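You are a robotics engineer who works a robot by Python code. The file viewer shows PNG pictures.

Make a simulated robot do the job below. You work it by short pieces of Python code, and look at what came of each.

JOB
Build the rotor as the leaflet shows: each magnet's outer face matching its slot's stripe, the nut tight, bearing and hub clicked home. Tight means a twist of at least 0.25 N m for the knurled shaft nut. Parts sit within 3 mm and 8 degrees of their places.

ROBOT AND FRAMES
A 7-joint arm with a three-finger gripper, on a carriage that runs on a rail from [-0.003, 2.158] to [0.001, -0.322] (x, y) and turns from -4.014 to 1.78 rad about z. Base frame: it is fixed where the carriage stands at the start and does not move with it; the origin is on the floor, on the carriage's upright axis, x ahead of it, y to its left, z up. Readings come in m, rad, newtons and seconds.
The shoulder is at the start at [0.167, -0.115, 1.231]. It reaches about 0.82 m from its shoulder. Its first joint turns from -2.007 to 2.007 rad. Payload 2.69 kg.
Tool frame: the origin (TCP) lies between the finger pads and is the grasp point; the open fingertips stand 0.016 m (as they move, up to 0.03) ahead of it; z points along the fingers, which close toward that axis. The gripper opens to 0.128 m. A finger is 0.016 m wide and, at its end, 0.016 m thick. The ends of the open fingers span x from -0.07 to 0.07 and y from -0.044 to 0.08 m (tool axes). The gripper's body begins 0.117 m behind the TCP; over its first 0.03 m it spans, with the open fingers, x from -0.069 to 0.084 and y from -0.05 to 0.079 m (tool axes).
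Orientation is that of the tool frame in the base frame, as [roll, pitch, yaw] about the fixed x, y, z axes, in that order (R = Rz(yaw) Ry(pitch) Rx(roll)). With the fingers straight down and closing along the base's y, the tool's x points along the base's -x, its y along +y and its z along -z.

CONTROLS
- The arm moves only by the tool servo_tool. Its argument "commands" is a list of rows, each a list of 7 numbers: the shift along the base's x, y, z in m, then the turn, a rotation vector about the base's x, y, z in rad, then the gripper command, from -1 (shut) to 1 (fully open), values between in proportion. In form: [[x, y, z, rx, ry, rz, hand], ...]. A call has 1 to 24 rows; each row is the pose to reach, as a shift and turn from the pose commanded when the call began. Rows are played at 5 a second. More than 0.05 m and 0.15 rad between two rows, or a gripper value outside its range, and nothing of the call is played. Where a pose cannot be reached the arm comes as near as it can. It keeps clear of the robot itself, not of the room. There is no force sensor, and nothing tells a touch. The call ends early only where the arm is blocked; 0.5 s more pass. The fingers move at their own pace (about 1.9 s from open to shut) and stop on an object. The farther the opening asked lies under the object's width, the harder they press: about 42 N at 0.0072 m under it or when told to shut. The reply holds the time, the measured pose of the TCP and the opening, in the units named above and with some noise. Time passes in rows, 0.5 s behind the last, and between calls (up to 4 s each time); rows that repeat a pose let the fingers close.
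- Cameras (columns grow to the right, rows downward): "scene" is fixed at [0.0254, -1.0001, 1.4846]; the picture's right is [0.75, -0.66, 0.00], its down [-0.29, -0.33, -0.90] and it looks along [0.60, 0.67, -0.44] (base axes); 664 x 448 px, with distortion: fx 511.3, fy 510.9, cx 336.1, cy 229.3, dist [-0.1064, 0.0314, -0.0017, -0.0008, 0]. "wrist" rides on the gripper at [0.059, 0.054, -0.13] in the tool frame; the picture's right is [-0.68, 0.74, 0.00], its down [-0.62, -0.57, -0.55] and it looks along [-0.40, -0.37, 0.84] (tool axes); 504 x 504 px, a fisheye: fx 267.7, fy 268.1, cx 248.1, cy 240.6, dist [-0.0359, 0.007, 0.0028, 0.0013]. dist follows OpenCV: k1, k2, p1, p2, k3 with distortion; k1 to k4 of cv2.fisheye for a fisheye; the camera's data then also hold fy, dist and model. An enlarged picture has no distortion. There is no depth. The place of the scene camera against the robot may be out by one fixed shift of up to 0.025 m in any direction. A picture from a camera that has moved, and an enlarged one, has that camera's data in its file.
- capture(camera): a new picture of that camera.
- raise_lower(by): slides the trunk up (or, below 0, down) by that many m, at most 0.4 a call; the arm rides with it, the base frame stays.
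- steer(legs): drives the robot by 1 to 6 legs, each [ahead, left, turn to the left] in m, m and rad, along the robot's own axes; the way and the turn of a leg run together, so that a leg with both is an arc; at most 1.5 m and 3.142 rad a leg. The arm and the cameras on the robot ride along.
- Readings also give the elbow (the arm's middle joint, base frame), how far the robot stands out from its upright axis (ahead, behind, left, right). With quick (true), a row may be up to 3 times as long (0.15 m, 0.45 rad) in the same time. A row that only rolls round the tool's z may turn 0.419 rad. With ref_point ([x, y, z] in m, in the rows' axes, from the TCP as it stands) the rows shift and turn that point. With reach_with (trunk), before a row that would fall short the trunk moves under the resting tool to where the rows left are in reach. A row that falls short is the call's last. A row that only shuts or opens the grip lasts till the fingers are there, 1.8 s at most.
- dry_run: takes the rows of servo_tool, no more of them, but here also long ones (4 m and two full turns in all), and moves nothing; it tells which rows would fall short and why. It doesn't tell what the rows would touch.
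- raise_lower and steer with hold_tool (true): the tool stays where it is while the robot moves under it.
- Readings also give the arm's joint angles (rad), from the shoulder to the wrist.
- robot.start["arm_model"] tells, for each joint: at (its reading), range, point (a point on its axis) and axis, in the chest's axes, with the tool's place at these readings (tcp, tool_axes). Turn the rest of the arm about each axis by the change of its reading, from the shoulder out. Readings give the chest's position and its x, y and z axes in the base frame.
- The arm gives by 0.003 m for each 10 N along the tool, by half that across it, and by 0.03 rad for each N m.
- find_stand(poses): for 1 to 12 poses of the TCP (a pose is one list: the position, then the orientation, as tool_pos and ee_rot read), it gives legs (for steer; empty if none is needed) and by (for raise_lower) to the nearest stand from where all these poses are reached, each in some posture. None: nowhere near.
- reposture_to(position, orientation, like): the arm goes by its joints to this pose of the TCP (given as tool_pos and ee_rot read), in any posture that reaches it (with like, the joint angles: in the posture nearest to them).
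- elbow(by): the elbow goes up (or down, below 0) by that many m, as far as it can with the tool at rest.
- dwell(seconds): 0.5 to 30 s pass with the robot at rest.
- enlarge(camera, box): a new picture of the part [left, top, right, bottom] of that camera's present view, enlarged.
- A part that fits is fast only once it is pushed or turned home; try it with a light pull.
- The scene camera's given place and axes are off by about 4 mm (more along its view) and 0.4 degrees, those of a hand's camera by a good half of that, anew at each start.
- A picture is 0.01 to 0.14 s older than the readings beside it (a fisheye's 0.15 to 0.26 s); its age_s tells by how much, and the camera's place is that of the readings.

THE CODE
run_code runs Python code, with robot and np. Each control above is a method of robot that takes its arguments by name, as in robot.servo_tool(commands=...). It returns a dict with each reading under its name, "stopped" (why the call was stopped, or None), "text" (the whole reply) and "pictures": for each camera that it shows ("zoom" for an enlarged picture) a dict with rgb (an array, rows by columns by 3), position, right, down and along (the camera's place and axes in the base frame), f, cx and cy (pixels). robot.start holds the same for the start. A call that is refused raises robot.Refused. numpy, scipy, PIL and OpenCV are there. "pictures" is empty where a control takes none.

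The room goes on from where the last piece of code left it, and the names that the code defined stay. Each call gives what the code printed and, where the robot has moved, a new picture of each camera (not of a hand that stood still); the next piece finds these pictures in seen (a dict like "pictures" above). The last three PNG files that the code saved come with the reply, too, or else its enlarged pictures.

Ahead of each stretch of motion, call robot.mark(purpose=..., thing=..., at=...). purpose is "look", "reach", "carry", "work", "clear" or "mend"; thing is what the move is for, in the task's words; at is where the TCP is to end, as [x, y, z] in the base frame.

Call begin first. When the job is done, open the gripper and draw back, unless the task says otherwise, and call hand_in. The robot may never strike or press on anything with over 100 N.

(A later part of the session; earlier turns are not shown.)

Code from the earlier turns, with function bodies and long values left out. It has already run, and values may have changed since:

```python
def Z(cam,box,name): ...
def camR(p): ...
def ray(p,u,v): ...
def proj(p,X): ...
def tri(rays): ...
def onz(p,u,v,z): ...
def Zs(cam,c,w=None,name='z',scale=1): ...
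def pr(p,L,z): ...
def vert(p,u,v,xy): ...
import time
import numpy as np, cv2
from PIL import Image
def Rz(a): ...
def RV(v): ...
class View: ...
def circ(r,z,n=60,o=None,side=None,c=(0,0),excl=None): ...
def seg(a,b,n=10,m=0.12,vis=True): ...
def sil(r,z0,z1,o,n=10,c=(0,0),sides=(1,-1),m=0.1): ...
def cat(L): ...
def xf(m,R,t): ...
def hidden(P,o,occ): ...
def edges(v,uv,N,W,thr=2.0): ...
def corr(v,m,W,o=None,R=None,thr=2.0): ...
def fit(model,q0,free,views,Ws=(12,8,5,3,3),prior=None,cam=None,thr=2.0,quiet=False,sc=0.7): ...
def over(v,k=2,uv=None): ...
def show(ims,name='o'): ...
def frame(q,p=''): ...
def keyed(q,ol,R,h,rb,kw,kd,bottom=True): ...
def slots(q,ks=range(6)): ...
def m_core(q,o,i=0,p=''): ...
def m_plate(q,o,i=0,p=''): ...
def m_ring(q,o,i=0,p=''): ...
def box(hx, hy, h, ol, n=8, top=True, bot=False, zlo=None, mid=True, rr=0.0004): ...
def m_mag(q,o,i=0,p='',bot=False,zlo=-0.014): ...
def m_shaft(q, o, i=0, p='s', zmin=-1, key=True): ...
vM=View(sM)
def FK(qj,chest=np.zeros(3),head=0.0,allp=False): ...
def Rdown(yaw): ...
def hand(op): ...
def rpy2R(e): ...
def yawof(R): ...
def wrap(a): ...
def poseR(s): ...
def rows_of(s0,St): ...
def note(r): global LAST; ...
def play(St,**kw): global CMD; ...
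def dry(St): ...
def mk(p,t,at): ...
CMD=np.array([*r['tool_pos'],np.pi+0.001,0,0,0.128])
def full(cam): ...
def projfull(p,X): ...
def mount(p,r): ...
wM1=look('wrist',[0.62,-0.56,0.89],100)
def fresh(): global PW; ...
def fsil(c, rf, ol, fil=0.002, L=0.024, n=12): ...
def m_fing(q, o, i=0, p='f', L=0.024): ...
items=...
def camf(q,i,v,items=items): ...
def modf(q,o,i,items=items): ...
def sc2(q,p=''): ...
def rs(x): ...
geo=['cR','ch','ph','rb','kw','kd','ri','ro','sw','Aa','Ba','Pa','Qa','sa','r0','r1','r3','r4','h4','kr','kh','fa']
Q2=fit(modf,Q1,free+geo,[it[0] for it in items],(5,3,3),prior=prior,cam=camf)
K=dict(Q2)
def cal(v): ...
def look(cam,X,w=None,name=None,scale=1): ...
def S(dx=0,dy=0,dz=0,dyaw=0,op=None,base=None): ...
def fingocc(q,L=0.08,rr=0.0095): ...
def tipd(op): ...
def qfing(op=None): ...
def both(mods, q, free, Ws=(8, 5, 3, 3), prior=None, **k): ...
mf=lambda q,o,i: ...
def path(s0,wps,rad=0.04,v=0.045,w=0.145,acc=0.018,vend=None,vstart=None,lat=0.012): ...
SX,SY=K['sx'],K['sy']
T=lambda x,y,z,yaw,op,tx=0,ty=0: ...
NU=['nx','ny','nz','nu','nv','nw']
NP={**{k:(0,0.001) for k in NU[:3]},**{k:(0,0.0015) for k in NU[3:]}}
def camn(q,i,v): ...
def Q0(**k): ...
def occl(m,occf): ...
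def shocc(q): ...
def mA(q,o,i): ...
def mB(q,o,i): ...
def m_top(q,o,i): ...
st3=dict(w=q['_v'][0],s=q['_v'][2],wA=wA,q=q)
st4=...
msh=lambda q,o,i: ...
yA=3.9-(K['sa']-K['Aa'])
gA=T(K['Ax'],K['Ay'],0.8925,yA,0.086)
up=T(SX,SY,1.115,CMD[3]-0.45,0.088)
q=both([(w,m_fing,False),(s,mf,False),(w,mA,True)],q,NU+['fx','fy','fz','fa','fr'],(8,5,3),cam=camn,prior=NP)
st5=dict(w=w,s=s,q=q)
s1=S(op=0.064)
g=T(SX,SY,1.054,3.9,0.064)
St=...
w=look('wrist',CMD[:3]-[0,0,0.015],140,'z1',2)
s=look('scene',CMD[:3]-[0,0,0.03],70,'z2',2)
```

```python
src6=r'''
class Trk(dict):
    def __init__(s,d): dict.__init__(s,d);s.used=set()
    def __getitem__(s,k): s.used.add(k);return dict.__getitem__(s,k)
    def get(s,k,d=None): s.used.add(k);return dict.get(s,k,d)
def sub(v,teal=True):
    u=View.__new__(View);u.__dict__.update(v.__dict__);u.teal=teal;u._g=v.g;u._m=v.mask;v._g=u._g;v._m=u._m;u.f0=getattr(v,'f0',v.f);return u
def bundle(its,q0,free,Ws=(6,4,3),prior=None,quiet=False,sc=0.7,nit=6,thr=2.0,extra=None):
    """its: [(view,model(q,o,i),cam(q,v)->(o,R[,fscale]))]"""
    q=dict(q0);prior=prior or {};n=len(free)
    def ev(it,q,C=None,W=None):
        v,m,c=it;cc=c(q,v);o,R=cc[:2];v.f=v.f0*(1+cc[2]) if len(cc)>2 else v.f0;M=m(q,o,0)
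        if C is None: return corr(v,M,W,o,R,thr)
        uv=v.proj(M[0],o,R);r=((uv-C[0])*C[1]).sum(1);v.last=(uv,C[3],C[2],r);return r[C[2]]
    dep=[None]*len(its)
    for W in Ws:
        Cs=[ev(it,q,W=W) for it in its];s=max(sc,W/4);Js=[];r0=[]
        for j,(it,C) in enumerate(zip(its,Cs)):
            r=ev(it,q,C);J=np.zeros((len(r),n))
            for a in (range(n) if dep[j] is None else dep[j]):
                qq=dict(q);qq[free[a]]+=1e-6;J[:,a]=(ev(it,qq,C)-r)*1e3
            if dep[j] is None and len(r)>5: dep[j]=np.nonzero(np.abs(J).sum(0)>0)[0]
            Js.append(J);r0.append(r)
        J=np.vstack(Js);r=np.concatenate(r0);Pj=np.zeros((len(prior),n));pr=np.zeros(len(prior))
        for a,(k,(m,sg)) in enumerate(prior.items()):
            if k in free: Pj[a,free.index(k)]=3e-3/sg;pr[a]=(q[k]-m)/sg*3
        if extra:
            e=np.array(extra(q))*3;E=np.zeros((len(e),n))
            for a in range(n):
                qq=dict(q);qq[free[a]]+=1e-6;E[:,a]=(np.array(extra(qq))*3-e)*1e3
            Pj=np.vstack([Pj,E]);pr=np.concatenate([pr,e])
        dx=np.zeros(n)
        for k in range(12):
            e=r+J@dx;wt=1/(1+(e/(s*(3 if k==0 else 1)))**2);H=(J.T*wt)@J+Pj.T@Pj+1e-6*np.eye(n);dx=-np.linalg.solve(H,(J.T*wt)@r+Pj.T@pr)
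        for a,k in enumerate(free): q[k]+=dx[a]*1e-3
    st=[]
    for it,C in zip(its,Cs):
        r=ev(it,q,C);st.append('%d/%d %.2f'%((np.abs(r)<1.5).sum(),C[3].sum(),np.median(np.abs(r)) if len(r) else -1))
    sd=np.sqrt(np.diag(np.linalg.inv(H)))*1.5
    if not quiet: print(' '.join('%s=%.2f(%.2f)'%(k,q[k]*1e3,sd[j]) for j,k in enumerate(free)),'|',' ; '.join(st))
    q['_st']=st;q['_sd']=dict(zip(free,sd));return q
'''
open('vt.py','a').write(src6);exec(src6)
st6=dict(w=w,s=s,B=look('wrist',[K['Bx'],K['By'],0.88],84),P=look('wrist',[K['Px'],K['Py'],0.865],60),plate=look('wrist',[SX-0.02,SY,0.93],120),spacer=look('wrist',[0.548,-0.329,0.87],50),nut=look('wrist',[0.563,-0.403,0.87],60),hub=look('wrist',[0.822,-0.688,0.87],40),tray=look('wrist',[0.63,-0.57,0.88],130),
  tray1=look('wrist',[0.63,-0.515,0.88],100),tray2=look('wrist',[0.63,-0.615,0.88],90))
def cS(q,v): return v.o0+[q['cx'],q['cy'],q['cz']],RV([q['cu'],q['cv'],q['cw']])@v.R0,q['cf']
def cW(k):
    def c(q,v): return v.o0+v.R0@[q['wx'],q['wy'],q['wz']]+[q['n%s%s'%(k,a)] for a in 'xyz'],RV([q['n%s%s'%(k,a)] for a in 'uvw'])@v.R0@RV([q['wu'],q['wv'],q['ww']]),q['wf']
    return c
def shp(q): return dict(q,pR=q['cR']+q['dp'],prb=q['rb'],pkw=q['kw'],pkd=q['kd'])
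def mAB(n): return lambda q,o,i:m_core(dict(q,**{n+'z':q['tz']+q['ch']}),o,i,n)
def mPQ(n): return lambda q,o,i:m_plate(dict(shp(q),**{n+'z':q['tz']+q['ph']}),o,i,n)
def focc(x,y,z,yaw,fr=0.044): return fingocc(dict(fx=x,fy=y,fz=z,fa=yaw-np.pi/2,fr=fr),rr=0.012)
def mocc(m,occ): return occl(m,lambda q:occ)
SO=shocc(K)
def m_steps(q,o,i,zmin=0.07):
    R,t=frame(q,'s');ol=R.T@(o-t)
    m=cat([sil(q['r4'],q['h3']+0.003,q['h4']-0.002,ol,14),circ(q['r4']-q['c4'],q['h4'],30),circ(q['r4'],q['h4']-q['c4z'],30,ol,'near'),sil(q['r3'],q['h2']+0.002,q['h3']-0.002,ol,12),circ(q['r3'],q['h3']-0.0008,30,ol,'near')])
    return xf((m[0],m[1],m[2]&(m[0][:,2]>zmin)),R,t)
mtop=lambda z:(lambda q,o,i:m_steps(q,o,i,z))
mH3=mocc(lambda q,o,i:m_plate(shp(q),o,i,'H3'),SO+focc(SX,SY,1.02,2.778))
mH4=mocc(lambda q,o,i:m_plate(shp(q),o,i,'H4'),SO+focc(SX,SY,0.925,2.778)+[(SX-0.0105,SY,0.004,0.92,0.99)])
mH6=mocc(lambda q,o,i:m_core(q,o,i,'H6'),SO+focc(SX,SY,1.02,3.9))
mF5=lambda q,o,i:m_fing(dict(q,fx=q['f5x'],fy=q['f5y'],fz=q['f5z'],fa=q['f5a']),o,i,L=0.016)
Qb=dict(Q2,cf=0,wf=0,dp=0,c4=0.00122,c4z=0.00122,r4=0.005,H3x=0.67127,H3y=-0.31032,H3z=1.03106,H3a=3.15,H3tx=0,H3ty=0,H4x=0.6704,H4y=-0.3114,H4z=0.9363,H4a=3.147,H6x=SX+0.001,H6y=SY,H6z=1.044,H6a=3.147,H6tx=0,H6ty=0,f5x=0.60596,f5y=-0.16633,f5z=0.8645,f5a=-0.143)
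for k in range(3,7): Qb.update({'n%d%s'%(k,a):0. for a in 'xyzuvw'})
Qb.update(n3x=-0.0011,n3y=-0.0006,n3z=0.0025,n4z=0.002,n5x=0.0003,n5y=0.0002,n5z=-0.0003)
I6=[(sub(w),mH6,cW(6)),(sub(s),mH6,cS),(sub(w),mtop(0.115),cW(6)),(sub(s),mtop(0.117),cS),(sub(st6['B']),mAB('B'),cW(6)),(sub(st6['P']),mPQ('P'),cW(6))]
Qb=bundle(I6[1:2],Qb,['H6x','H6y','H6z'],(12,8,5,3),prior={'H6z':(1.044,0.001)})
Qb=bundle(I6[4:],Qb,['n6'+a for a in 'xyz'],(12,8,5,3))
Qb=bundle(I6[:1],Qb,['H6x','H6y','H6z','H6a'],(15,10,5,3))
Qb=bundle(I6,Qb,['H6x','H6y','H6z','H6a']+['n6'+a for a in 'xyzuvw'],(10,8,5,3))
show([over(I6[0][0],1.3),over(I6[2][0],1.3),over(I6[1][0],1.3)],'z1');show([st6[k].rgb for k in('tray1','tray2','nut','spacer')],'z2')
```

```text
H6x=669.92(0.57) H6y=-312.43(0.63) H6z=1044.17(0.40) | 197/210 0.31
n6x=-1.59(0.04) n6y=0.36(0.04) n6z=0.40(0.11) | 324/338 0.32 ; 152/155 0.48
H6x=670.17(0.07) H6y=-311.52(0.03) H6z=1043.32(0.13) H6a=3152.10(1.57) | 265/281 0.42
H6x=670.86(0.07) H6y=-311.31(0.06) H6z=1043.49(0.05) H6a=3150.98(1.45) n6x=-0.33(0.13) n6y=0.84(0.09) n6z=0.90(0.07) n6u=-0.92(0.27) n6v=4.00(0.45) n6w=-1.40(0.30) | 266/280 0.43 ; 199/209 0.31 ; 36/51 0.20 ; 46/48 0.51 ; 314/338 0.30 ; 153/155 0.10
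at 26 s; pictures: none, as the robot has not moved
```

```python
def show(ims,name='o'):
    if not isinstance(ims,(list,tuple)): ims=[ims]
    H=max(i.shape[0] for i in ims);im=np.concatenate([np.pad(i,((0,H-i.shape[0]),(0,0),(0,0))) for i in ims],1)
    if im.shape[1]>1990: im=cv2.resize(im,(1990,int(H*1990/im.shape[1])),interpolation=cv2.INTER_AREA)
    Image.fromarray(im).save(name+'.png')
msh=lambda z:(lambda q,o,i:m_shaft(q,o,i,zmin=z))
old=[]
for v,a,b in items:
    m={'A':mAB('A'),'B':mAB('B'),'P':mPQ('P'),'Q':mPQ('Q'),'S':msh(-1),'F':mf}[b];old.append((sub(v,v.teal),m,cS if a=='s' else cW(a)))
I3=[(sub(st3['w']),mH3,cW(3)),(sub(st3['s']),mH3,cS),(sub(st3['w']),mtop(0.105),cW(3)),(sub(st3['s']),mtop(0.105),cS),(sub(st3['wA']),mAB('A'),cW(3))]
m20=lambda q,o,i:(lambda m:(m[0],m[1],m[2]&(m[0][:,2]<0.99)))(m_shaft(q,o,i,zmin=0.012))
I4=[(sub(st4['w']),mH4,cW(4)),(sub(st4['s']),mH4,cS),(sub(st4['w']),m20,cW(4)),(sub(st4['top'],False),mtop(0.08),cW(4)),(sub(st4['B']),mocc(mAB('B'),SO+[(SX,SY,0.037,0.928,0.937),(SX,SY,0.03,0.86,0.91)]),cW(4))]
I5=[(sub(st5['w']),mAB('A'),cW(5)),(sub(st5['w'],False),mF5,cW(5)),(sub(st5['s'],False),mF5,cS)]
Qb=bundle(I4[:1]+I4[2:],Qb,['n4'+a for a in 'xyzuvw'],(14,10,6,4),prior={**{'n4'+a:(0,0.002) for a in 'xyz'},**{'n4'+a:(0,0.002) for a in 'uvw'}})
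Qb=bundle(I3[2:3]+I3[4:],Qb,['n3'+a for a in 'xyzuvw'],(8,6,4),prior={**{'n3'+a:(0,0.002) for a in 'xyz'},**{'n3'+a:(0,0.002) for a in 'uvw'}})
prior={**{'w'+a:(0,0.003) for a in 'xyz'},**{'w'+a:(0,0.003) for a in 'uvw'},**{'c'+a:(0,0.02) for a in 'xyz'},**{'c'+a:(0,0.006) for a in 'uvw'},'cf':(0,0.004),'wf':(0,0.004),
 **{'n%d%s'%(k,a):(0,0.0006) for k in range(7) for a in 'xyz'},**{'n%d%s'%(k,a):(0,0.0012) for k in range(7) for a in 'uvw'},'fx':(0.7055,0.0006),'fy':(-0.1043,0.0006),'fz':(0.9405-0.028,0.002),'f5x':(0.606,0.0006),'f5y':(-0.1665,0.0006)}
freeb=list(prior)+['tz','Ax','Ay','Bx','By','Px','Py','Qx','Qy','sx','sy','sz']+geo+['dp','c4','c4z','h3','f5z','f5a','fr']+['H3'+a for a in('x','y','z','a','tx','ty')]+['H6'+a for a in('x','y','z','a','tx','ty')]+['H4'+a for a in 'xyz']
ALL=old+I3+I4+I5+I6
t0=time.time();Qc=bundle(ALL,Qb,freeb,(6,5,4,3,3),prior=prior);print(time.time()-t0)
show([over(I4[3][0],1.3),over(I4[4][0],1.3),over(I3[2][0],1.3)],'z1');show([st6[k].rgb for k in('tray1','tray2','nut','spacer')],'z2')
```

```text
n4x=0.19(0.08) n4y=0.51(0.11) n4z=2.23(0.06) n4u=0.29(0.26) n4v=1.69(0.48) n4w=-1.49(0.60) | 52/57 0.49 ; 46/49 0.56 ; 75/108 0.21 ; 217/228 0.51
n3x=-1.18(0.17) n3y=-0.49(0.24) n3z=3.16(0.17) n3u=-0.08(0.85) n3v=1.49(0.69) n3w=0.76(0.66) | 64/72 0.19 ; 323/332 0.30
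wx=0.31(0.20) wy=0.40(0.49) wz=-2.62(0.73) wu=1.98(0.40) wv=-2.92(0.49) ww=0.70(0.60) cx=-1.15(1.23) cy=-5.48(1.48) cz=-1.53(1.34) cu=-1.57(0.33) cv=-2.30(0.41) cw=-1.21(0.68) cf=-1.63(1.76) wf=-1.18(0.82) n0x=0.30(0.26) n0y=0.51(0.25) n0z=0.12(0.27) n1x=0.30(0.26) n1y=-0.74(0.25) n1z=-0.48(0.25) n2x=-0.18(0.20) n2y=-0.11(0.20) n2z=-0.72(0.17) n3x=-0.81(0.17) n3y=-0.72(0.19) n3z=1.51(0.17) n4x=0.34(0.16) n4y=0.15(0.18) n4z=0.82(0.16) n5x=0.46(0.21) n5y=0.30(0.21) n5z=-0.88(0.19) n6x=-0.48(0.20) n6y=0.57(0.20) n6z=-0.27(0.15) n0u=0.95(0.47) n0v=-0.81(0.44) n0w=0.87(0.51) n1u=-1.59(0.42) n1v=-0.43(0.44) n1w=-1.30(0.44) n2u=-0.61(0.49) n2v=-0.25(0.53) n2w=0.27(0.40) n3u=0.11(0.50) n3v=1.19(0.48) n3w=0.11(0.50) n4u=-0.30(0.44) n4v=0.50(0.46) n4w=-0.36(0.52) n5u=0.32(0.57) n5v=-0.62(0.57) n5w=0.14(0.56) n6u=0.56(0.38) n6v=1.03(0.44) n6w=-0.08(0.39) fx=705.42(0.17) fy=-104.58(0.17) fz=911.50(0.83) f5x=606.15(0.16) f5y=-166.19(0.17) tz=857.47(0.84) Ax=606.65(0.16) Ay=-166.56(0.16) Bx=666.48(0.21) By=-407.97(0.19) Px=585.23(0.25) Py=61.13(0.27) Qx=719.81(0.18) Qy=-99.84(0.18) sx=670.42(0.17) sy=-311.06(0.16) sz=927.58(0.85) cR=35.99(0.03) ch=24.74(0.06) ph=7.75(0.06) rb=10.30(0.02) kw=2.94(0.04) kd=13.18(0.05) ri=23.01(0.02) ro=30.90(0.03) sw=11.44(0.02) Aa=678.82(1.31) Ba=-1990.43(1.24) Pa=-1584.84(12.26) Qa=2774.91(8.24) sa=3145.99(5.26) r0=14.87(0.10) r1=9.86(0.05) r3=5.97(0.04) r4=4.98(0.03) h4=122.05(0.19) kr=12.46(0.08) kh=2.41(0.05) fa=839.74(1.28) dp=-0.25(0.03) c4=1.24(0.04) c4z=1.20(0.06) h3=100.54(0.34) f5z=864.55(0.84) f5a=-142.52(1.15) fr=50.87(0.05) H3x=672.06(0.19) H3y=-309.51(0.19) H3z=1030.77(0.84) H3a=3160.54(20.06) H3tx=-3.56(3.76) H3ty=-2.15(3.24) H6x=671.05(0.18) H6y=-311.22(0.17) H6z=1043.52(0.84) H6a=3153.16(1.60) H6tx=4.64(1.78) H6ty=5.48(1.70) H4x=670.40(0.20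) H4y=-311.51(0.18) H4z=936.78(0.84) | 340/344 0.19 ; 331/344 0.23 ; 140/156 0.31 ; 149/156 0.55 ; 147/154 0.16 ; 125/131 0.28 ; 336/344 0.22 ; 108/114 0.16 ; 337/344 0.13 ; 155/156 0.34 ; 155/163 0.12 ; 128/134 0.41 ; 141/142 0.35 ; 123/127 0.22 ; 42/51 0.18 ; 24/106 1.10 ; 84/88 0.31 ; 65/72 0.44 ; 71/72 0.17 ; 309/332 0.20 ; 56/58 0.28 ; 66/68 0.52 ; 45/49 0.39 ; 79/108 0.15 ; 219/225 0.33 ; 311/330 0.26 ; 110/127 0.43 ; 116/130 0.47 ; 264/277 0.28 ; 205/210 0.33 ; 39/51 0.26 ; 46/48 0.18 ; 324/338 0.29 ; 153/155 0.07
12.759859323501587
at 26 s; pictures: z1.png, z2.png
```

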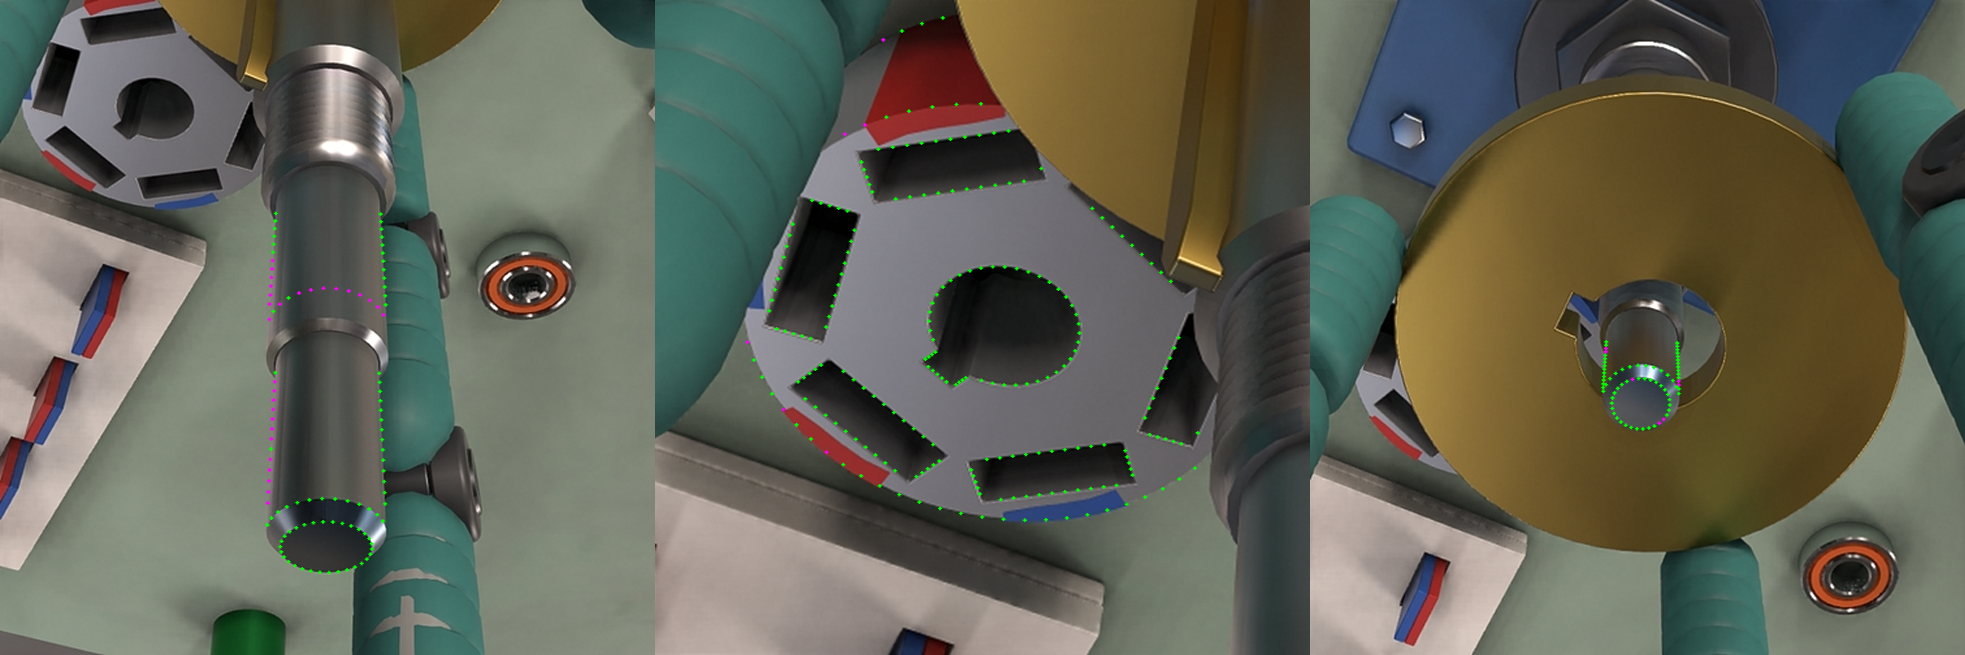

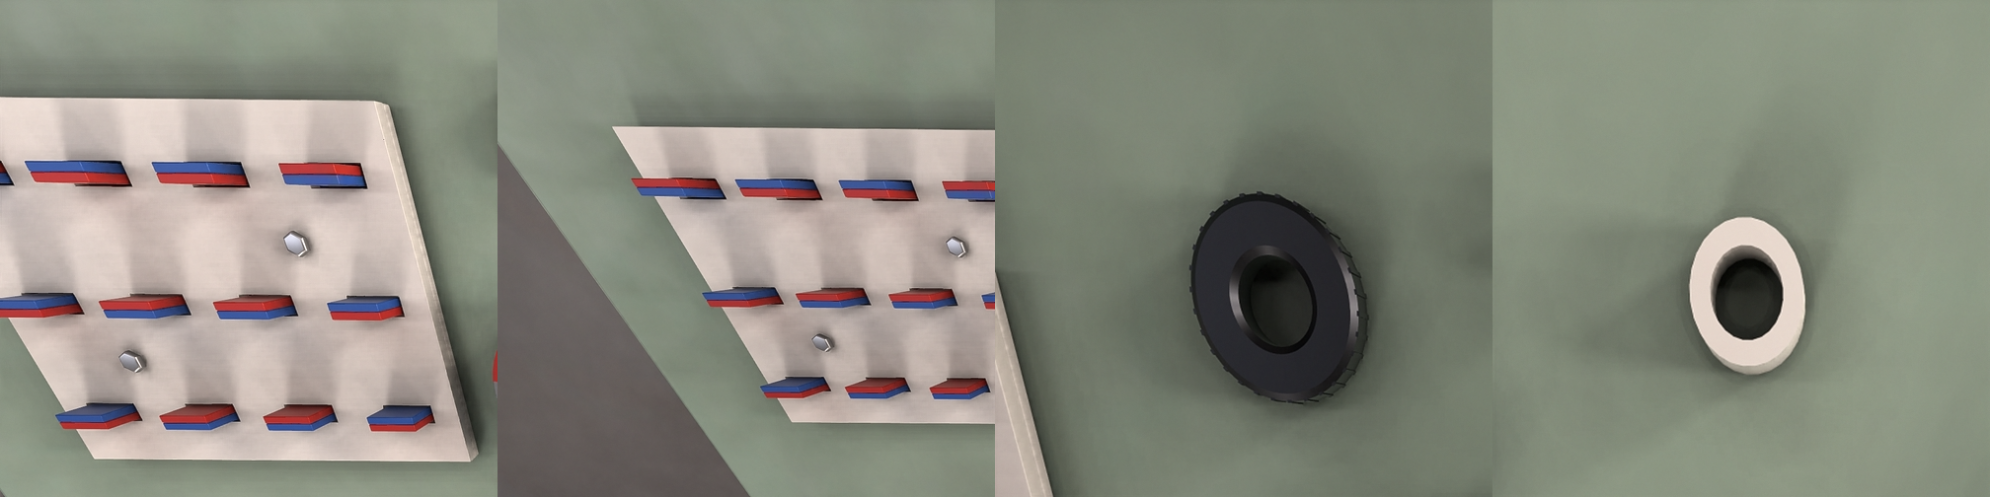

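```python
g=S(-0.0005,0.0001,-0.0828,-0.005)
St=path(CMD,[S(-0.0005,0.0001,-0.008,-0.005),g],rad=0.004,v=0.012,w=0.04,acc=0.008,vend=(0.005,0.006))
play(St);fresh()
w=look('wrist',CMD[:3]-[0,0,0.015],150,'z1',2);s=look('scene',CMD[:3]-[0,0,0.02],70,'z2',2)
```

```text
t 28.5 stop=None pos [ 0.6699 -0.311   0.9714] err mm [0.2 0.1 0.2] mrad [3. 2. 1.] open 0.0711 q [0.164, 0.007, 1.005, 1.269, -0.269, 1.014, -1.196] chest z 1.2524
at 29 s; pictures: scene, wrist, z1.png, z2.png
```

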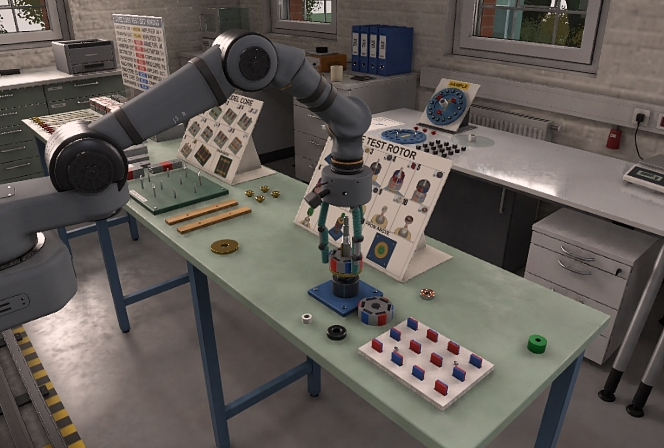

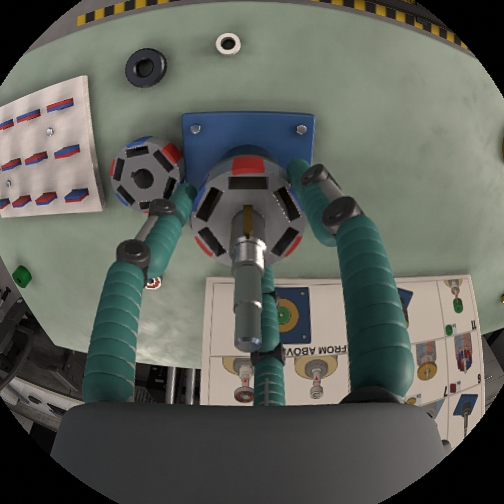

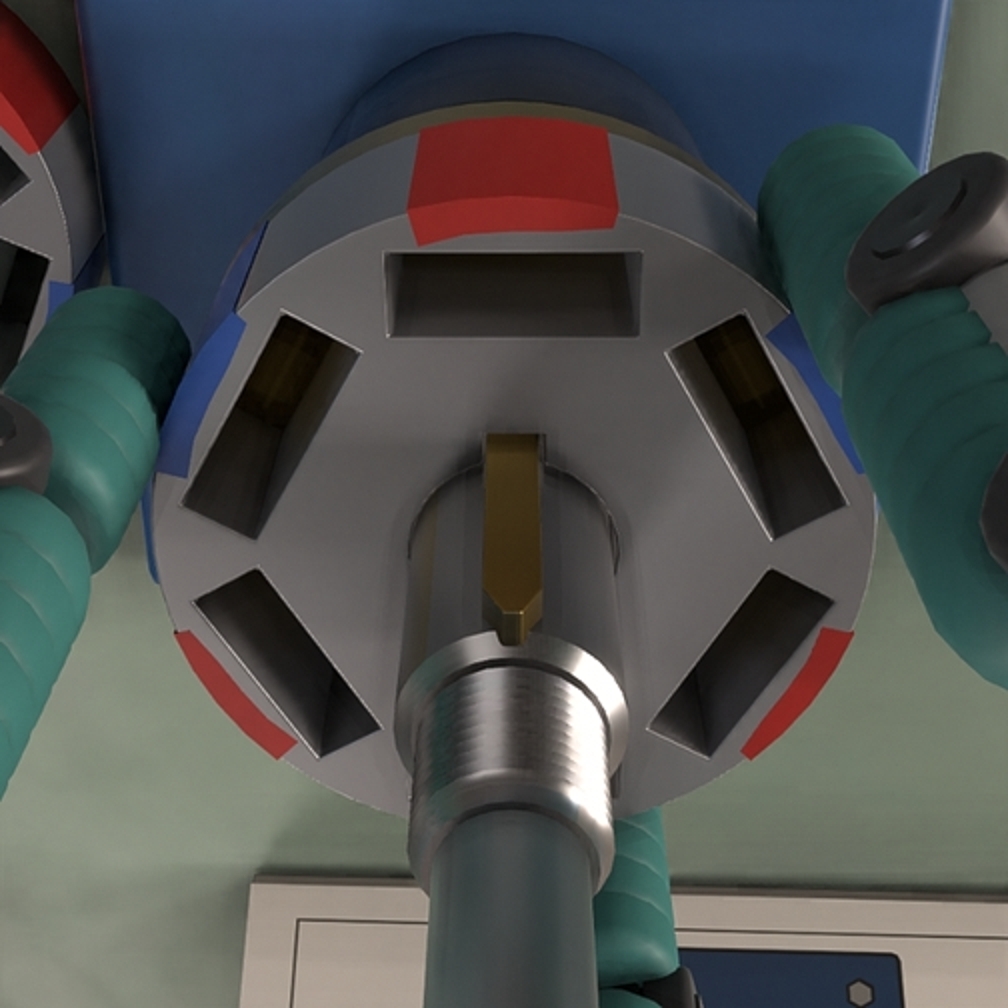

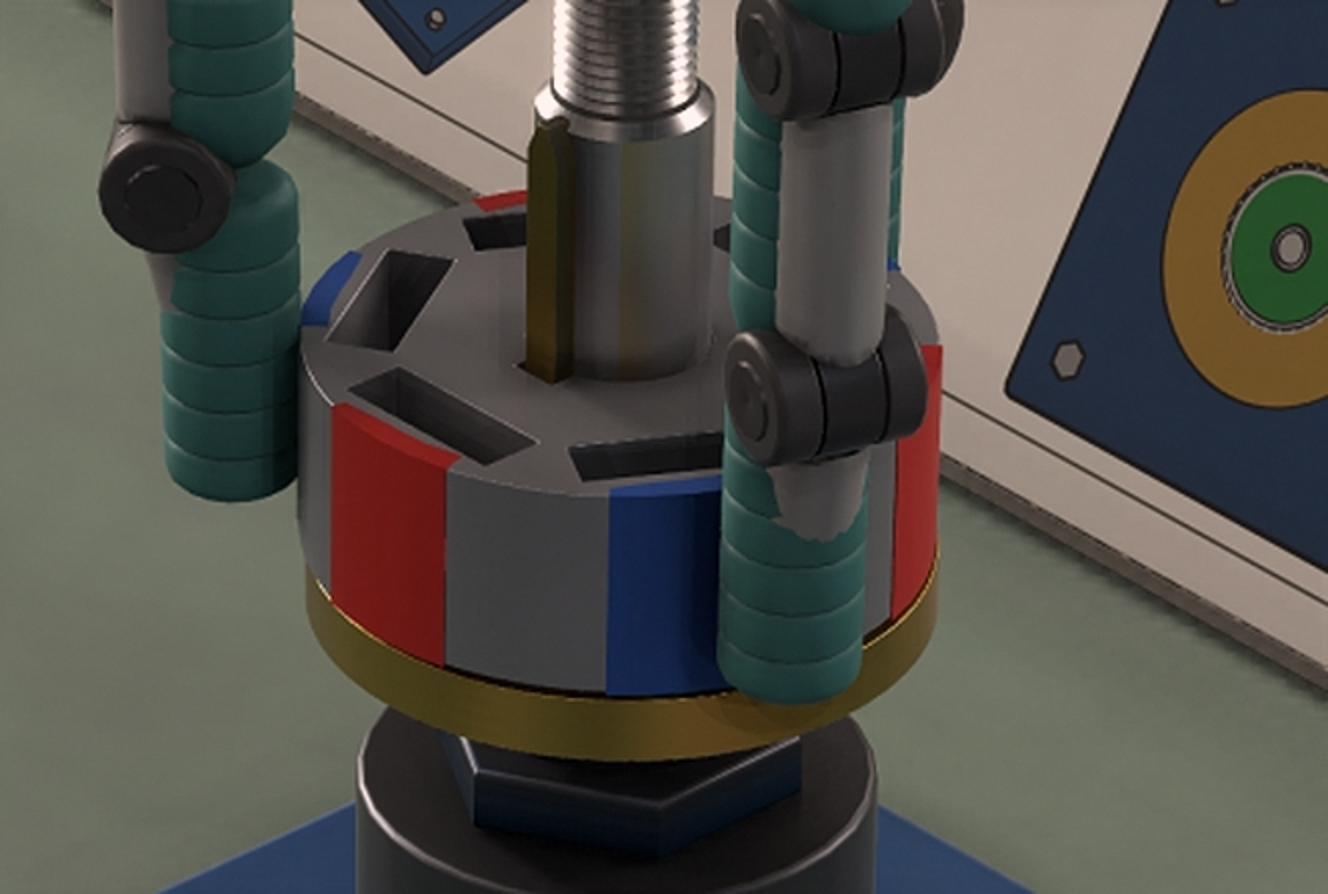

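```python
st7=dict(w=w,s=s,top=look('wrist',[SX,SY,1.02],150))
mk('clear','rotor core',CMD);play([S(op=0.082)]);fresh()
st8=dict(w=look('wrist',[SX,SY,0.96],150),s=look('scene',[SX,SY,0.95],70),top=look('wrist',[SX,SY,1.02],150),B=look('wrist',[K['Bx'],K['By'],0.88],84),tray1=look('wrist',[0.63,-0.515,0.88],120),spacer=look('wrist',[0.548,-0.329,0.87],50),nut=look('wrist',[0.563,-0.403,0.87],60))
Qc.update(h3=0.104,C1x=SX,C1y=SY,C1z=0.9605,C1a=3.15,H3x=0.6715,H3y=-0.3102,H3z=1.0315,**{'n8'+a:0. for a in 'xyzuvw'})
mC1=lambda q,o,i:m_core(q,o,i,'C1')
KEY=[(SX-0.0105,SY,0.004,0.92,0.99)]
mC1o=mocc(mC1,SO+KEY+focc(SX,SY,0.94,3.895,0.049))
I8=[(sub(st8['w']),mC1o,cW(8)),(sub(st8['s']),mC1o,cS),(sub(st8['top'],False),mtop(0.08),cW(8)),(sub(st8['B']),mocc(mAB('B'),focc(SX,SY,0.94,3.895,0.049)),cW(8))]
pn=lambda k,s=0.0007,r=0.0012:{**{'n%s%s'%(k,a):(0,s) for a in 'xyz'},**{'n%s%s'%(k,a):(0,r) for a in 'uvw'}}
Qc=bundle(I8[1:2],Qc,['C1z','C1a'],(8,5,3))
Qc=bundle(I8[:1]+I8[3:],Qc,list(pn(8)),(12,8,5,3),prior=pn(8))
Qc=bundle(I8,Qc,list(pn(8))+['C1x','C1y','C1z','C1a','h3'],(12,8,5,3),prior=pn(8))
Qc=bundle(I3[:2],Qc,['H3x','H3y','H3z','H3a'],(12,8,5,3))
prior.update(pn(8));freeb2=freeb+list(pn(8))+['C1x','C1y','C1z','C1a'];ALL=old+I3+I4+I5+I6+I8
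Qc=bundle(ALL,Qc,freeb2,(5,4,3,3),prior=prior)
show([over(I8[0][0],1.3),over(I8[2][0],1.3),over(I8[1][0],1.3)],'z1')
```

```text
t 29.3 stop=None pos [ 0.67   -0.3114  0.9727] err mm [ 0.3 -0.3  1.5] mrad [3. 2. 1.] open 0.0818 q [0.164, 0.007, 1.002, 1.274, -0.269, 1.014, -1.196] chest z 1.2525
C1z=960.06(0.05) C1a=3151.70(3.89) | 158/177 0.45
n8x=-0.25(0.10) n8y=0.16(0.09) n8z=-1.00(0.10) n8u=1.68(0.41) n8v=-0.10(0.47) n8w=-0.01(0.43) | 211/233 0.48 ; 235/258 0.38
n8x=-0.32(0.10) n8y=0.39(0.06) n8z=-0.71(0.05) n8u=1.34(0.23) n8v=0.11(0.45) n8w=0.29(0.47) C1x=670.25(0.05) C1y=-310.84(0.04) C1z=959.95(0.05) C1a=3156.27(1.63) h3=104.08(0.11) | 227/241 0.31 ; 172/177 0.23 ; 100/108 0.12 ; 236/259 0.28
H3x=671.78(0.05) H3y=-311.34(0.05) H3z=1031.82(0.06) H3a=3153.03(9.70) | 92/104 0.56 ; 56/91 0.96
wx=0.27(0.19) wy=0.15(0.49) wz=-2.72(0.72) wu=1.65(0.38) wv=-2.40(0.46) ww=1.13(0.59) cx=-1.17(1.22) cy=-5.55(1.46) cz=-1.37(1.33) cu=-1.57(0.32) cv=-2.21(0.40) cw=-1.31(0.68) cf=-1.52(1.74) wf=0.10(0.79) n0x=0.29(0.26) n0y=0.48(0.25) n0z=0.14(0.26) n1x=0.28(0.26) n1y=-0.82(0.25) n1z=-0.38(0.25) n2x=-0.13(0.20) n2y=-0.16(0.20) n2z=-0.49(0.17) n3x=-0.98(0.17) n3y=-0.48(0.18) n3z=0.85(0.17) n4x=0.38(0.16) n4y=0.03(0.17) n4z=1.07(0.15) n5x=0.42(0.21) n5y=0.25(0.21) n5z=-0.75(0.18) n6x=-0.37(0.19) n6y=0.44(0.18) n6z=0.00(0.14) n0u=0.89(0.46) n0v=-0.83(0.43) n0w=0.86(0.50) n1u=-1.40(0.42) n1v=-0.11(0.43) n1w=-1.31(0.44) n2u=-0.73(0.49) n2v=-0.21(0.53) n2w=0.24(0.40) n3u=-0.12(0.48) n3v=1.14(0.48) n3w=0.05(0.50) n4u=-0.42(0.41) n4v=0.62(0.45) n4w=-0.43(0.51) n5u=0.28(0.57) n5v=-0.55(0.57) n5w=0.15(0.56) n6u=0.23(0.35) n6v=1.11(0.43) n6w=-0.16(0.38) fx=705.52(0.16) fy=-104.57(0.17) fz=911.51(0.83) f5x=606.23(0.15) f5y=-166.21(0.16) tz=857.47(0.84) Ax=606.75(0.15) Ay=-166.57(0.16) Bx=666.55(0.21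) By=-408.01(0.18) Px=585.39(0.24) Py=61.16(0.26) Qx=719.95(0.17) Qy=-99.85(0.17) sx=670.44(0.16) sy=-311.15(0.16) sz=927.61(0.85) cR=35.98(0.03) ch=24.77(0.06) ph=7.76(0.06) rb=10.30(0.02) kw=2.95(0.04) kd=13.18(0.05) ri=23.00(0.02) ro=30.89(0.03) sw=11.44(0.02) Aa=678.65(1.31) Ba=-1990.67(1.11) Pa=-1585.34(12.34) Qa=2774.74(8.24) sa=3145.36(5.24) r0=14.88(0.10) r1=9.86(0.05) r3=5.97(0.03) r4=4.98(0.02) h4=122.08(0.19) kr=12.44(0.08) kh=2.41(0.05) fa=839.44(1.27) dp=-0.23(0.03) c4=1.22(0.03) c4z=1.20(0.05) h3=104.14(0.20) f5z=864.58(0.84) f5a=-142.64(1.16) fr=50.87(0.05) H3x=671.63(0.17) H3y=-310.76(0.17) H3z=1031.51(0.84) H3a=3154.75(9.26) H3tx=-2.34(3.10) H3ty=1.47(2.92) H6x=671.03(0.17) H6y=-311.36(0.16) H6z=1043.63(0.84) H6a=3152.95(1.60) H6tx=4.74(1.78) H6ty=5.28(1.69) H4x=670.45(0.19) H4y=-311.54(0.17) H4z=936.82(0.84) n8x=-0.18(0.19) n8y=0.34(0.17) n8z=-0.49(0.14) n8u=0.83(0.37) n8v=0.05(0.49) n8w=0.23(0.50) C1x=670.27(0.17) C1y=-310.92(0.16) C1z=960.03(0.84) C1a=3156.14(1.75) | 340/344 0.20 ; 331/344 0.21 ; 142/156 0.31 ; 149/156 0.57 ; 149/154 0.17 ; 125/131 0.28 ; 337/344 0.22 ; 106/113 0.14 ; 337/344 0.13 ; 155/156 0.36 ; 157/163 0.12 ; 131/134 0.42 ; 141/142 0.32 ; 123/127 0.21 ; 42/51 0.28 ; 98/103 0.28 ; 79/91 0.40 ; 33/72 1.61 ; 71/72 0.18 ; 296/332 0.33 ; 56/58 0.28 ; 66/68 0.53 ; 45/49 0.49 ; 86/108 0.16 ; 217/224 0.33 ; 312/330 0.27 ; 110/127 0.42 ; 116/130 0.46 ; 264/277 0.29 ; 205/210 0.33 ; 40/53 0.46 ; 48/50 0.22 ; 324/338 0.30 ; 153/155 0.08 ; 226/240 0.30 ; 174/178 0.24 ; 100/108 0.09 ; 236/259 0.26
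at 29 s; pictures: scene, wrist, z1.png
```

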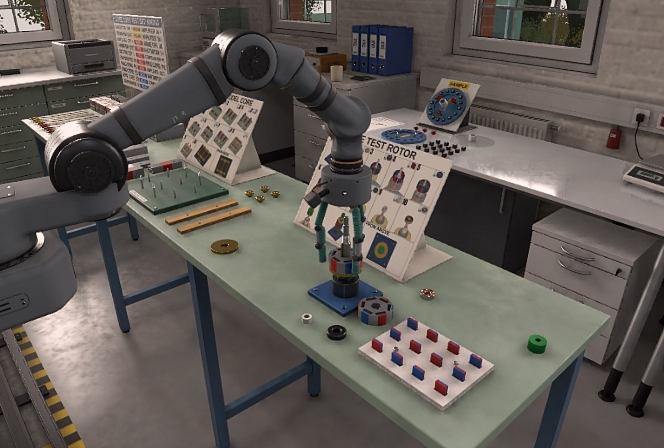

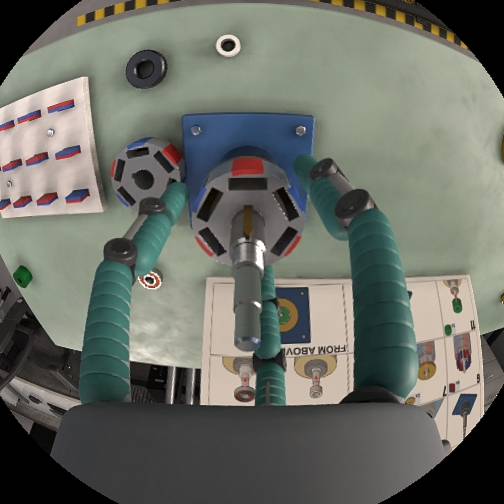

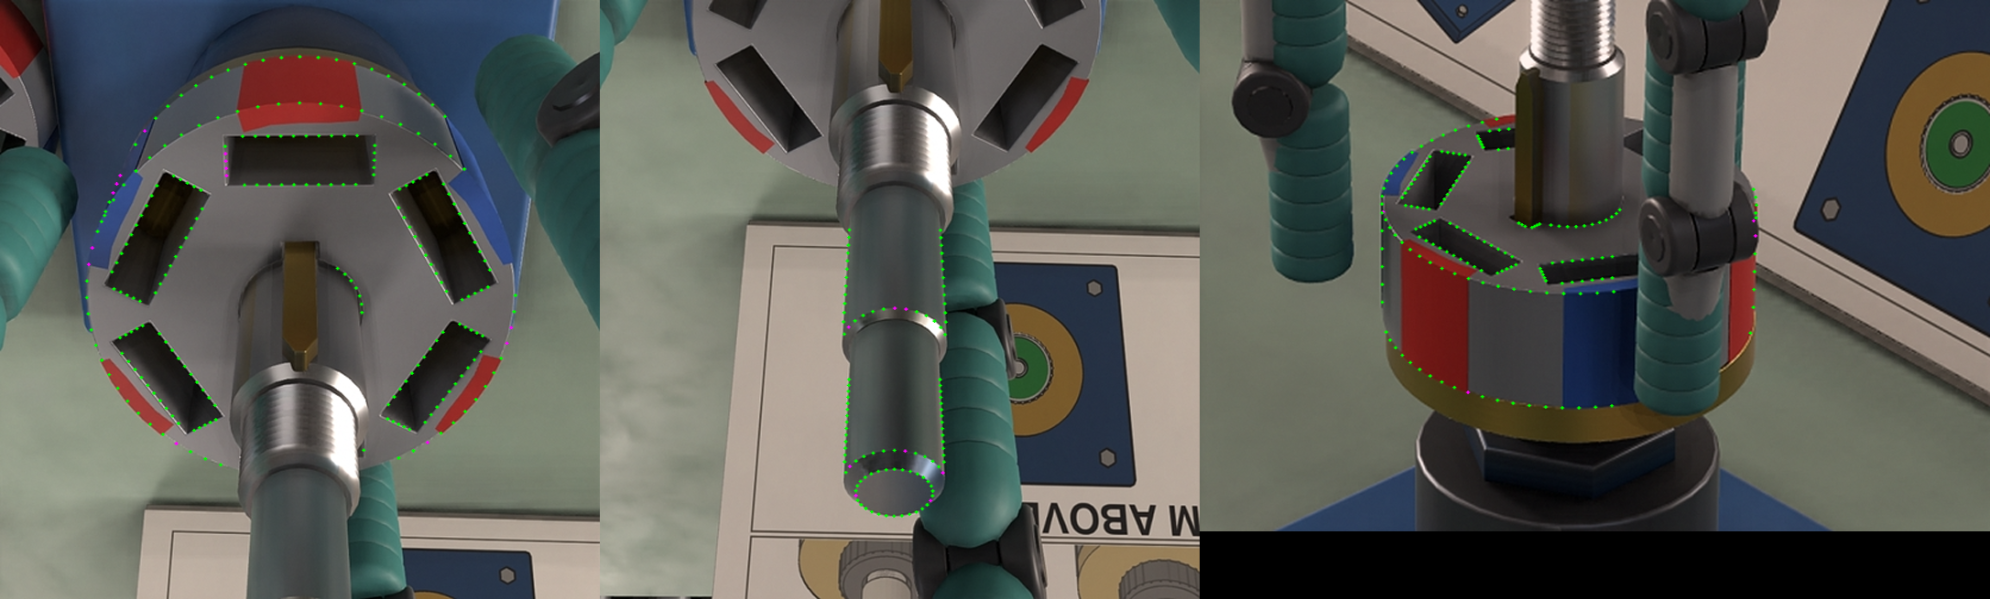

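```python
ALL=old+I4+I5+I6+I8
Qc=bundle(ALL,Qc,[k for k in freeb2 if not k.startswith(('H3','n3'))],(4,3,3),prior=prior,quiet=True)
K.update({k:v for k,v in Qc.items() if not k.startswith('_')});K.update(shp(K));SX,SY=K['sx'],K['sy'];SO=shocc(K)
print({k:round(K[k]*1e3,2) for k in 'wx wy wz wu wv ww wf cx cy cz cu cv cw cf tz sx sy sz C1x C1y C1z C1a Bx By Ba'.split()})
def cal(v):
    v.f0=getattr(v,'f0',v.f)
    if v.cam=='scene': v.o,v.R,f=cS(K,v)
    else: v.o=v.o0+v.R0@[K['wx'],K['wy'],K['wz']];v.R=v.R0@RV([K['wu'],K['wv'],K['ww']]);f=K['wf']
    v.f=v.f0*(1+f);return v
vM.cam='scene';cal(vM)
c=vM.onz(163,196,0.8845);print(c)
sT=[look('scene',[0.632,y,0.88],110) for y in(-0.52,-0.615)]
Qm=dict(K,mz=0.8845,mt=0.0035,mw=0.011,mh=0.024)
names=[]
for i in range(3):
    for j in range(4):
        n='m%d%d'%(i,j);names.append(n);Qm.update({n+'x':c[0]+0.0490*i+0.0005*j,n+'y':c[1]-0.049*j+0.0005*i,n+'a':0.0,n+'tx':0,n+'ty':0})
def mM(ns): return lambda q,o,i:cat([m_mag(dict(q,**{n+'z':q['mz']}),o,i,n) for n in ns])
ims=[]
for v,cm in((sT[0],cS),(sT[1],cS),(st6['tray1'],cW(6))):
    o,R,_=cm(Qm,v);m=mM(names)(Qm,o,0);ims.append(over(v,1.5,v.proj(m[0][m[2]],o,R)))
show(ims[:2],'z1');show(ims[2],'z2')
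```

```text
{'wx': np.float64(0.49), 'wy': np.float64(-0.04), 'wz': np.float64(-2.54), 'wu': np.float64(1.27), 'wv': np.float64(-2.6), 'ww': np.float64(1.67), 'wf': np.float64(-0.72), 'cx': np.float64(-1.64), 'cy': np.float64(-5.37), 'cz': np.float64(-1.55), 'cu': np.float64(-1.42), 'cv': np.float64(-2.41), 'cw': np.float64(-1.68), 'cf': np.float64(-1.28), 'tz': np.float64(857.6), 'sx': np.float64(670.3), 'sy': np.float64(-311.13), 'sz': np.float64(927.73), 'C1x': np.float64(670.17), 'C1y': np.float64(-310.9), 'C1z': np.float64(960.09), 'C1a': np.float64(3155.58), 'Bx': np.float64(666.38), 'By': np.float64(-408.0), 'Ba': np.float64(-1991.37)}
[ 0.5823 -0.4941  0.8845]
at 29 s; pictures: z1.png, z2.png
```

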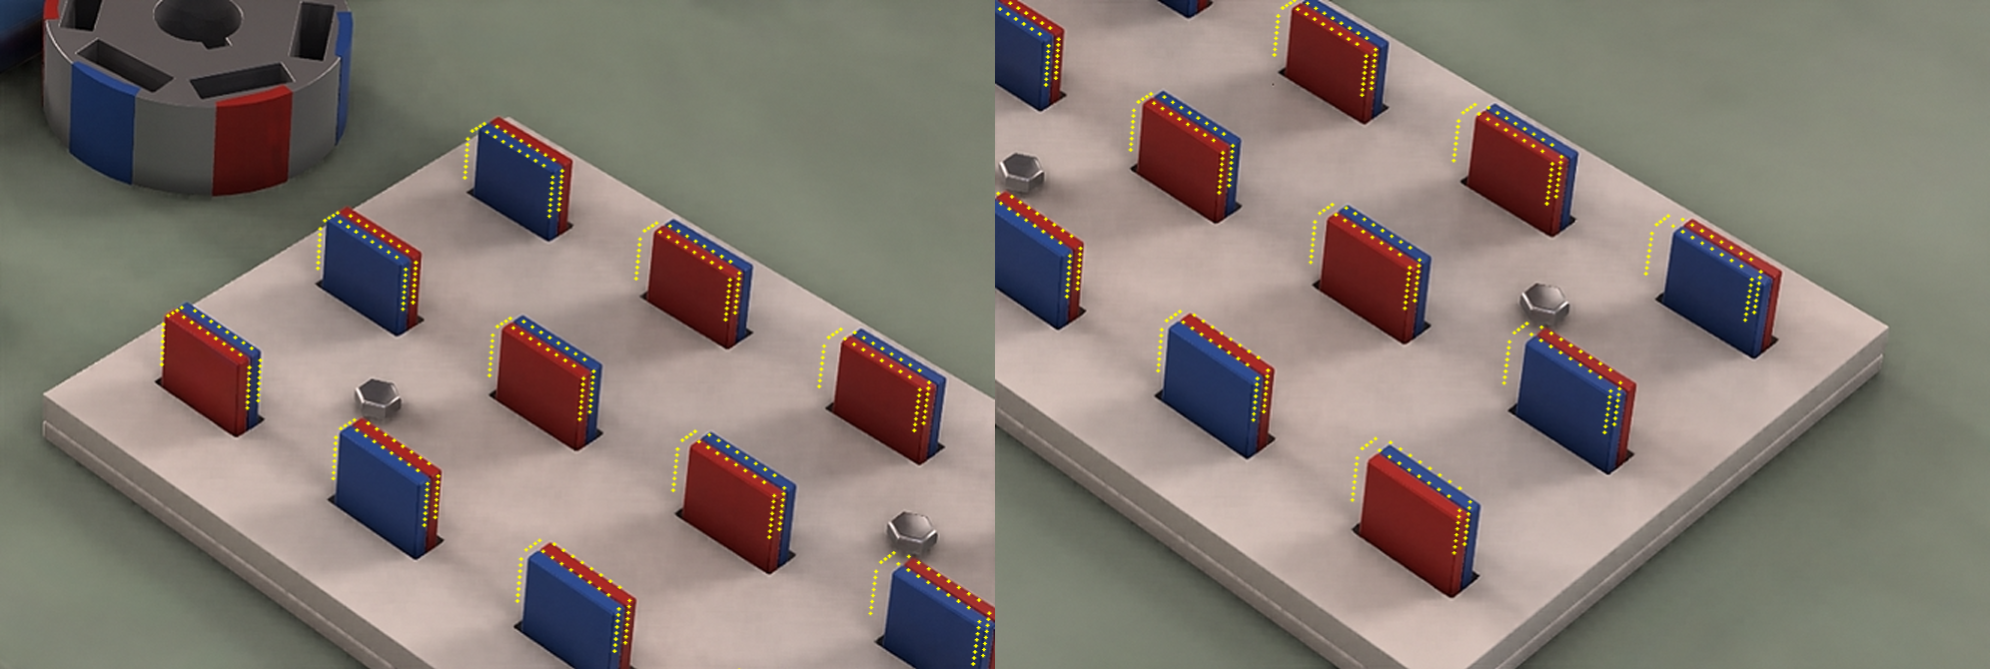

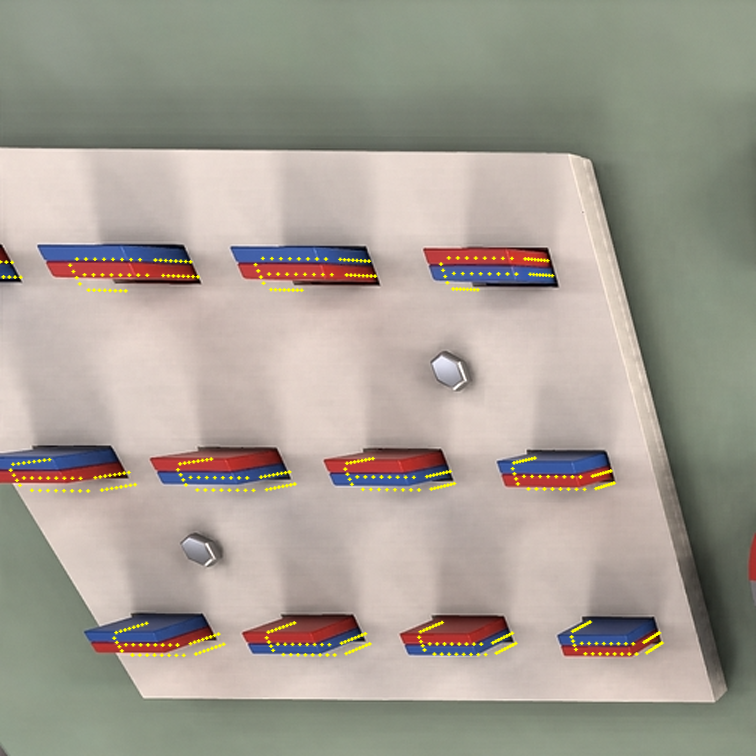

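```python
def box(hx,hy,h,ol,n=8,top=True,bot=False,zlo=None,mid=True,rr=0.0005):
    L=[];e=rr*0.29;X=hx-e;Y=hy-e;zl=-h if zlo is None else zlo
    fx={1:ol[0]>hx,-1:ol[0]<-hx};fy={1:ol[1]>hy,-1:ol[1]<-hy}
    for s in(1,-1):
        L.append(seg([s*X,-Y,-e],[s*X,Y,-e],n,vis=top and not fx[s]));L.append(seg([-X,s*Y,-e],[X,s*Y,-e],4,.2,vis=top and not fy[s]))
        L.append(seg([s*X,-Y,-h+e],[s*X,Y,-h+e],n,vis=bot and fx[s]));L.append(seg([-X,s*Y,-h+e],[X,s*Y,-h+e],4,.2,vis=bot and fy[s]))
        for t in(1,-1): L.append(seg([s*X,t*Y,zl],[s*X,t*Y,0],n,vis=fx[s]!=fy[t]))
        L.append(seg([0,s*(hy-e),zl],[0,s*(hy-e),0],n,vis=mid and fy[s] and abs(ol[1])>0.2*np.linalg.norm(ol[:2])))
    L.append(seg([0,-Y,-e],[0,Y,-e],n,vis=mid and top))
    return cat(L)
a=vM.ray(163,196);t6=st6['tray1'];t6.o,t6.R,_=cW(6)(K,t6);b=t6.ray(472/1.5,264/1.5);c,e=tri([a,b]);print(c,e)
def grid(q):
    d={}
    for i in range(3):
        for j in range(4):
            n='m%d%d'%(i,j);X=np.array([q['gx'],q['gy'],0])+Rz(q['ga'])@[i*q['gs'],-j*q['gs'],0];d.update({n+'x':X[0],n+'y':X[1],n+'a':q['ga']})
    return dict(q,**d)
Qm.update(gx=c[0],gy=c[1],mz=c[2],ga=0.0,gs=0.05)
for v in (wM1,): v.cam='wrist'
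tv=[(sT[0],cS),(sT[1],cS),(st6['tray1'],cW(6)),(st6['tray2'],cW(6)),(st8['tray1'],cW(8)),(wM1,cW(1))]
IT=[(sub(v),lambda q,o,i:mM(names)(grid(q),o,i),c_) for v,c_ in tv]
Qm=bundle(IT,Qm,['gx','gy','mz','ga','gs'],(8,5,4,3))
Qm=grid(Qm);IT=[(sub(v),mM(names),c_) for v,c_ in tv]
Qm=bundle(IT,Qm,[n+a for n in names for a in 'xya']+['mz','mt','mw'],(3,3,2))
show([over(IT[0][0],1.5),over(IT[1][0],1.5)],'z1');show([over(IT[k][0],1.3) for k in(2,4,5)],'z2')
```

```text
[ 0.5805 -0.4956  0.8863] [np.float64(0.00011749970087482252), np.float64(0.00011749970087466108)]
gx=580.39(0.03) gy=-495.95(0.04) mz=887.44(0.03) ga=0.09(0.27) gs=49.91(0.01) | 423/423 0.12 ; 403/403 0.13 ; 449/472 0.25 ; 412/436 0.22 ; 469/484 0.23 ; 434/456 0.50
m00x=580.46(0.06) m00y=-495.92(0.10) m00a=-0.34(6.47) m01x=580.36(0.05) m01y=-545.91(0.08) m01a=7.55(5.99) m02x=580.37(0.05) m02y=-595.85(0.07) m02a=5.76(5.92) m03x=580.45(0.08) m03y=-645.74(0.09) m03a=-0.83(10.28) m10x=630.31(0.06) m10y=-495.93(0.08) m10a=2.25(7.03) m11x=630.36(0.05) m11y=-545.87(0.07) m11a=-0.20(6.24) m12x=630.34(0.05) m12y=-595.80(0.07) m12a=-1.80(6.27) m13x=630.29(0.06) m13y=-645.70(0.08) m13a=1.69(6.97) m20x=680.19(0.07) m20y=-495.91(0.09) m20a=4.95(9.40) m21x=680.22(0.06) m21y=-545.86(0.07) m21a=3.33(7.42) m22x=680.22(0.06) m22y=-595.78(0.07) m22a=0.47(7.34) m23x=680.16(0.06) m23y=-645.68(0.08) m23a=3.29(7.83) mz=887.45(0.04) mt=3.55(0.03) mw=10.89(0.02) | 423/423 0.09 ; 403/403 0.07 ; 459/472 0.18 ; 415/436 0.18 ; 480/484 0.24 ; 428/456 0.49
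at 29 s; pictures: z1.png, z2.png
```

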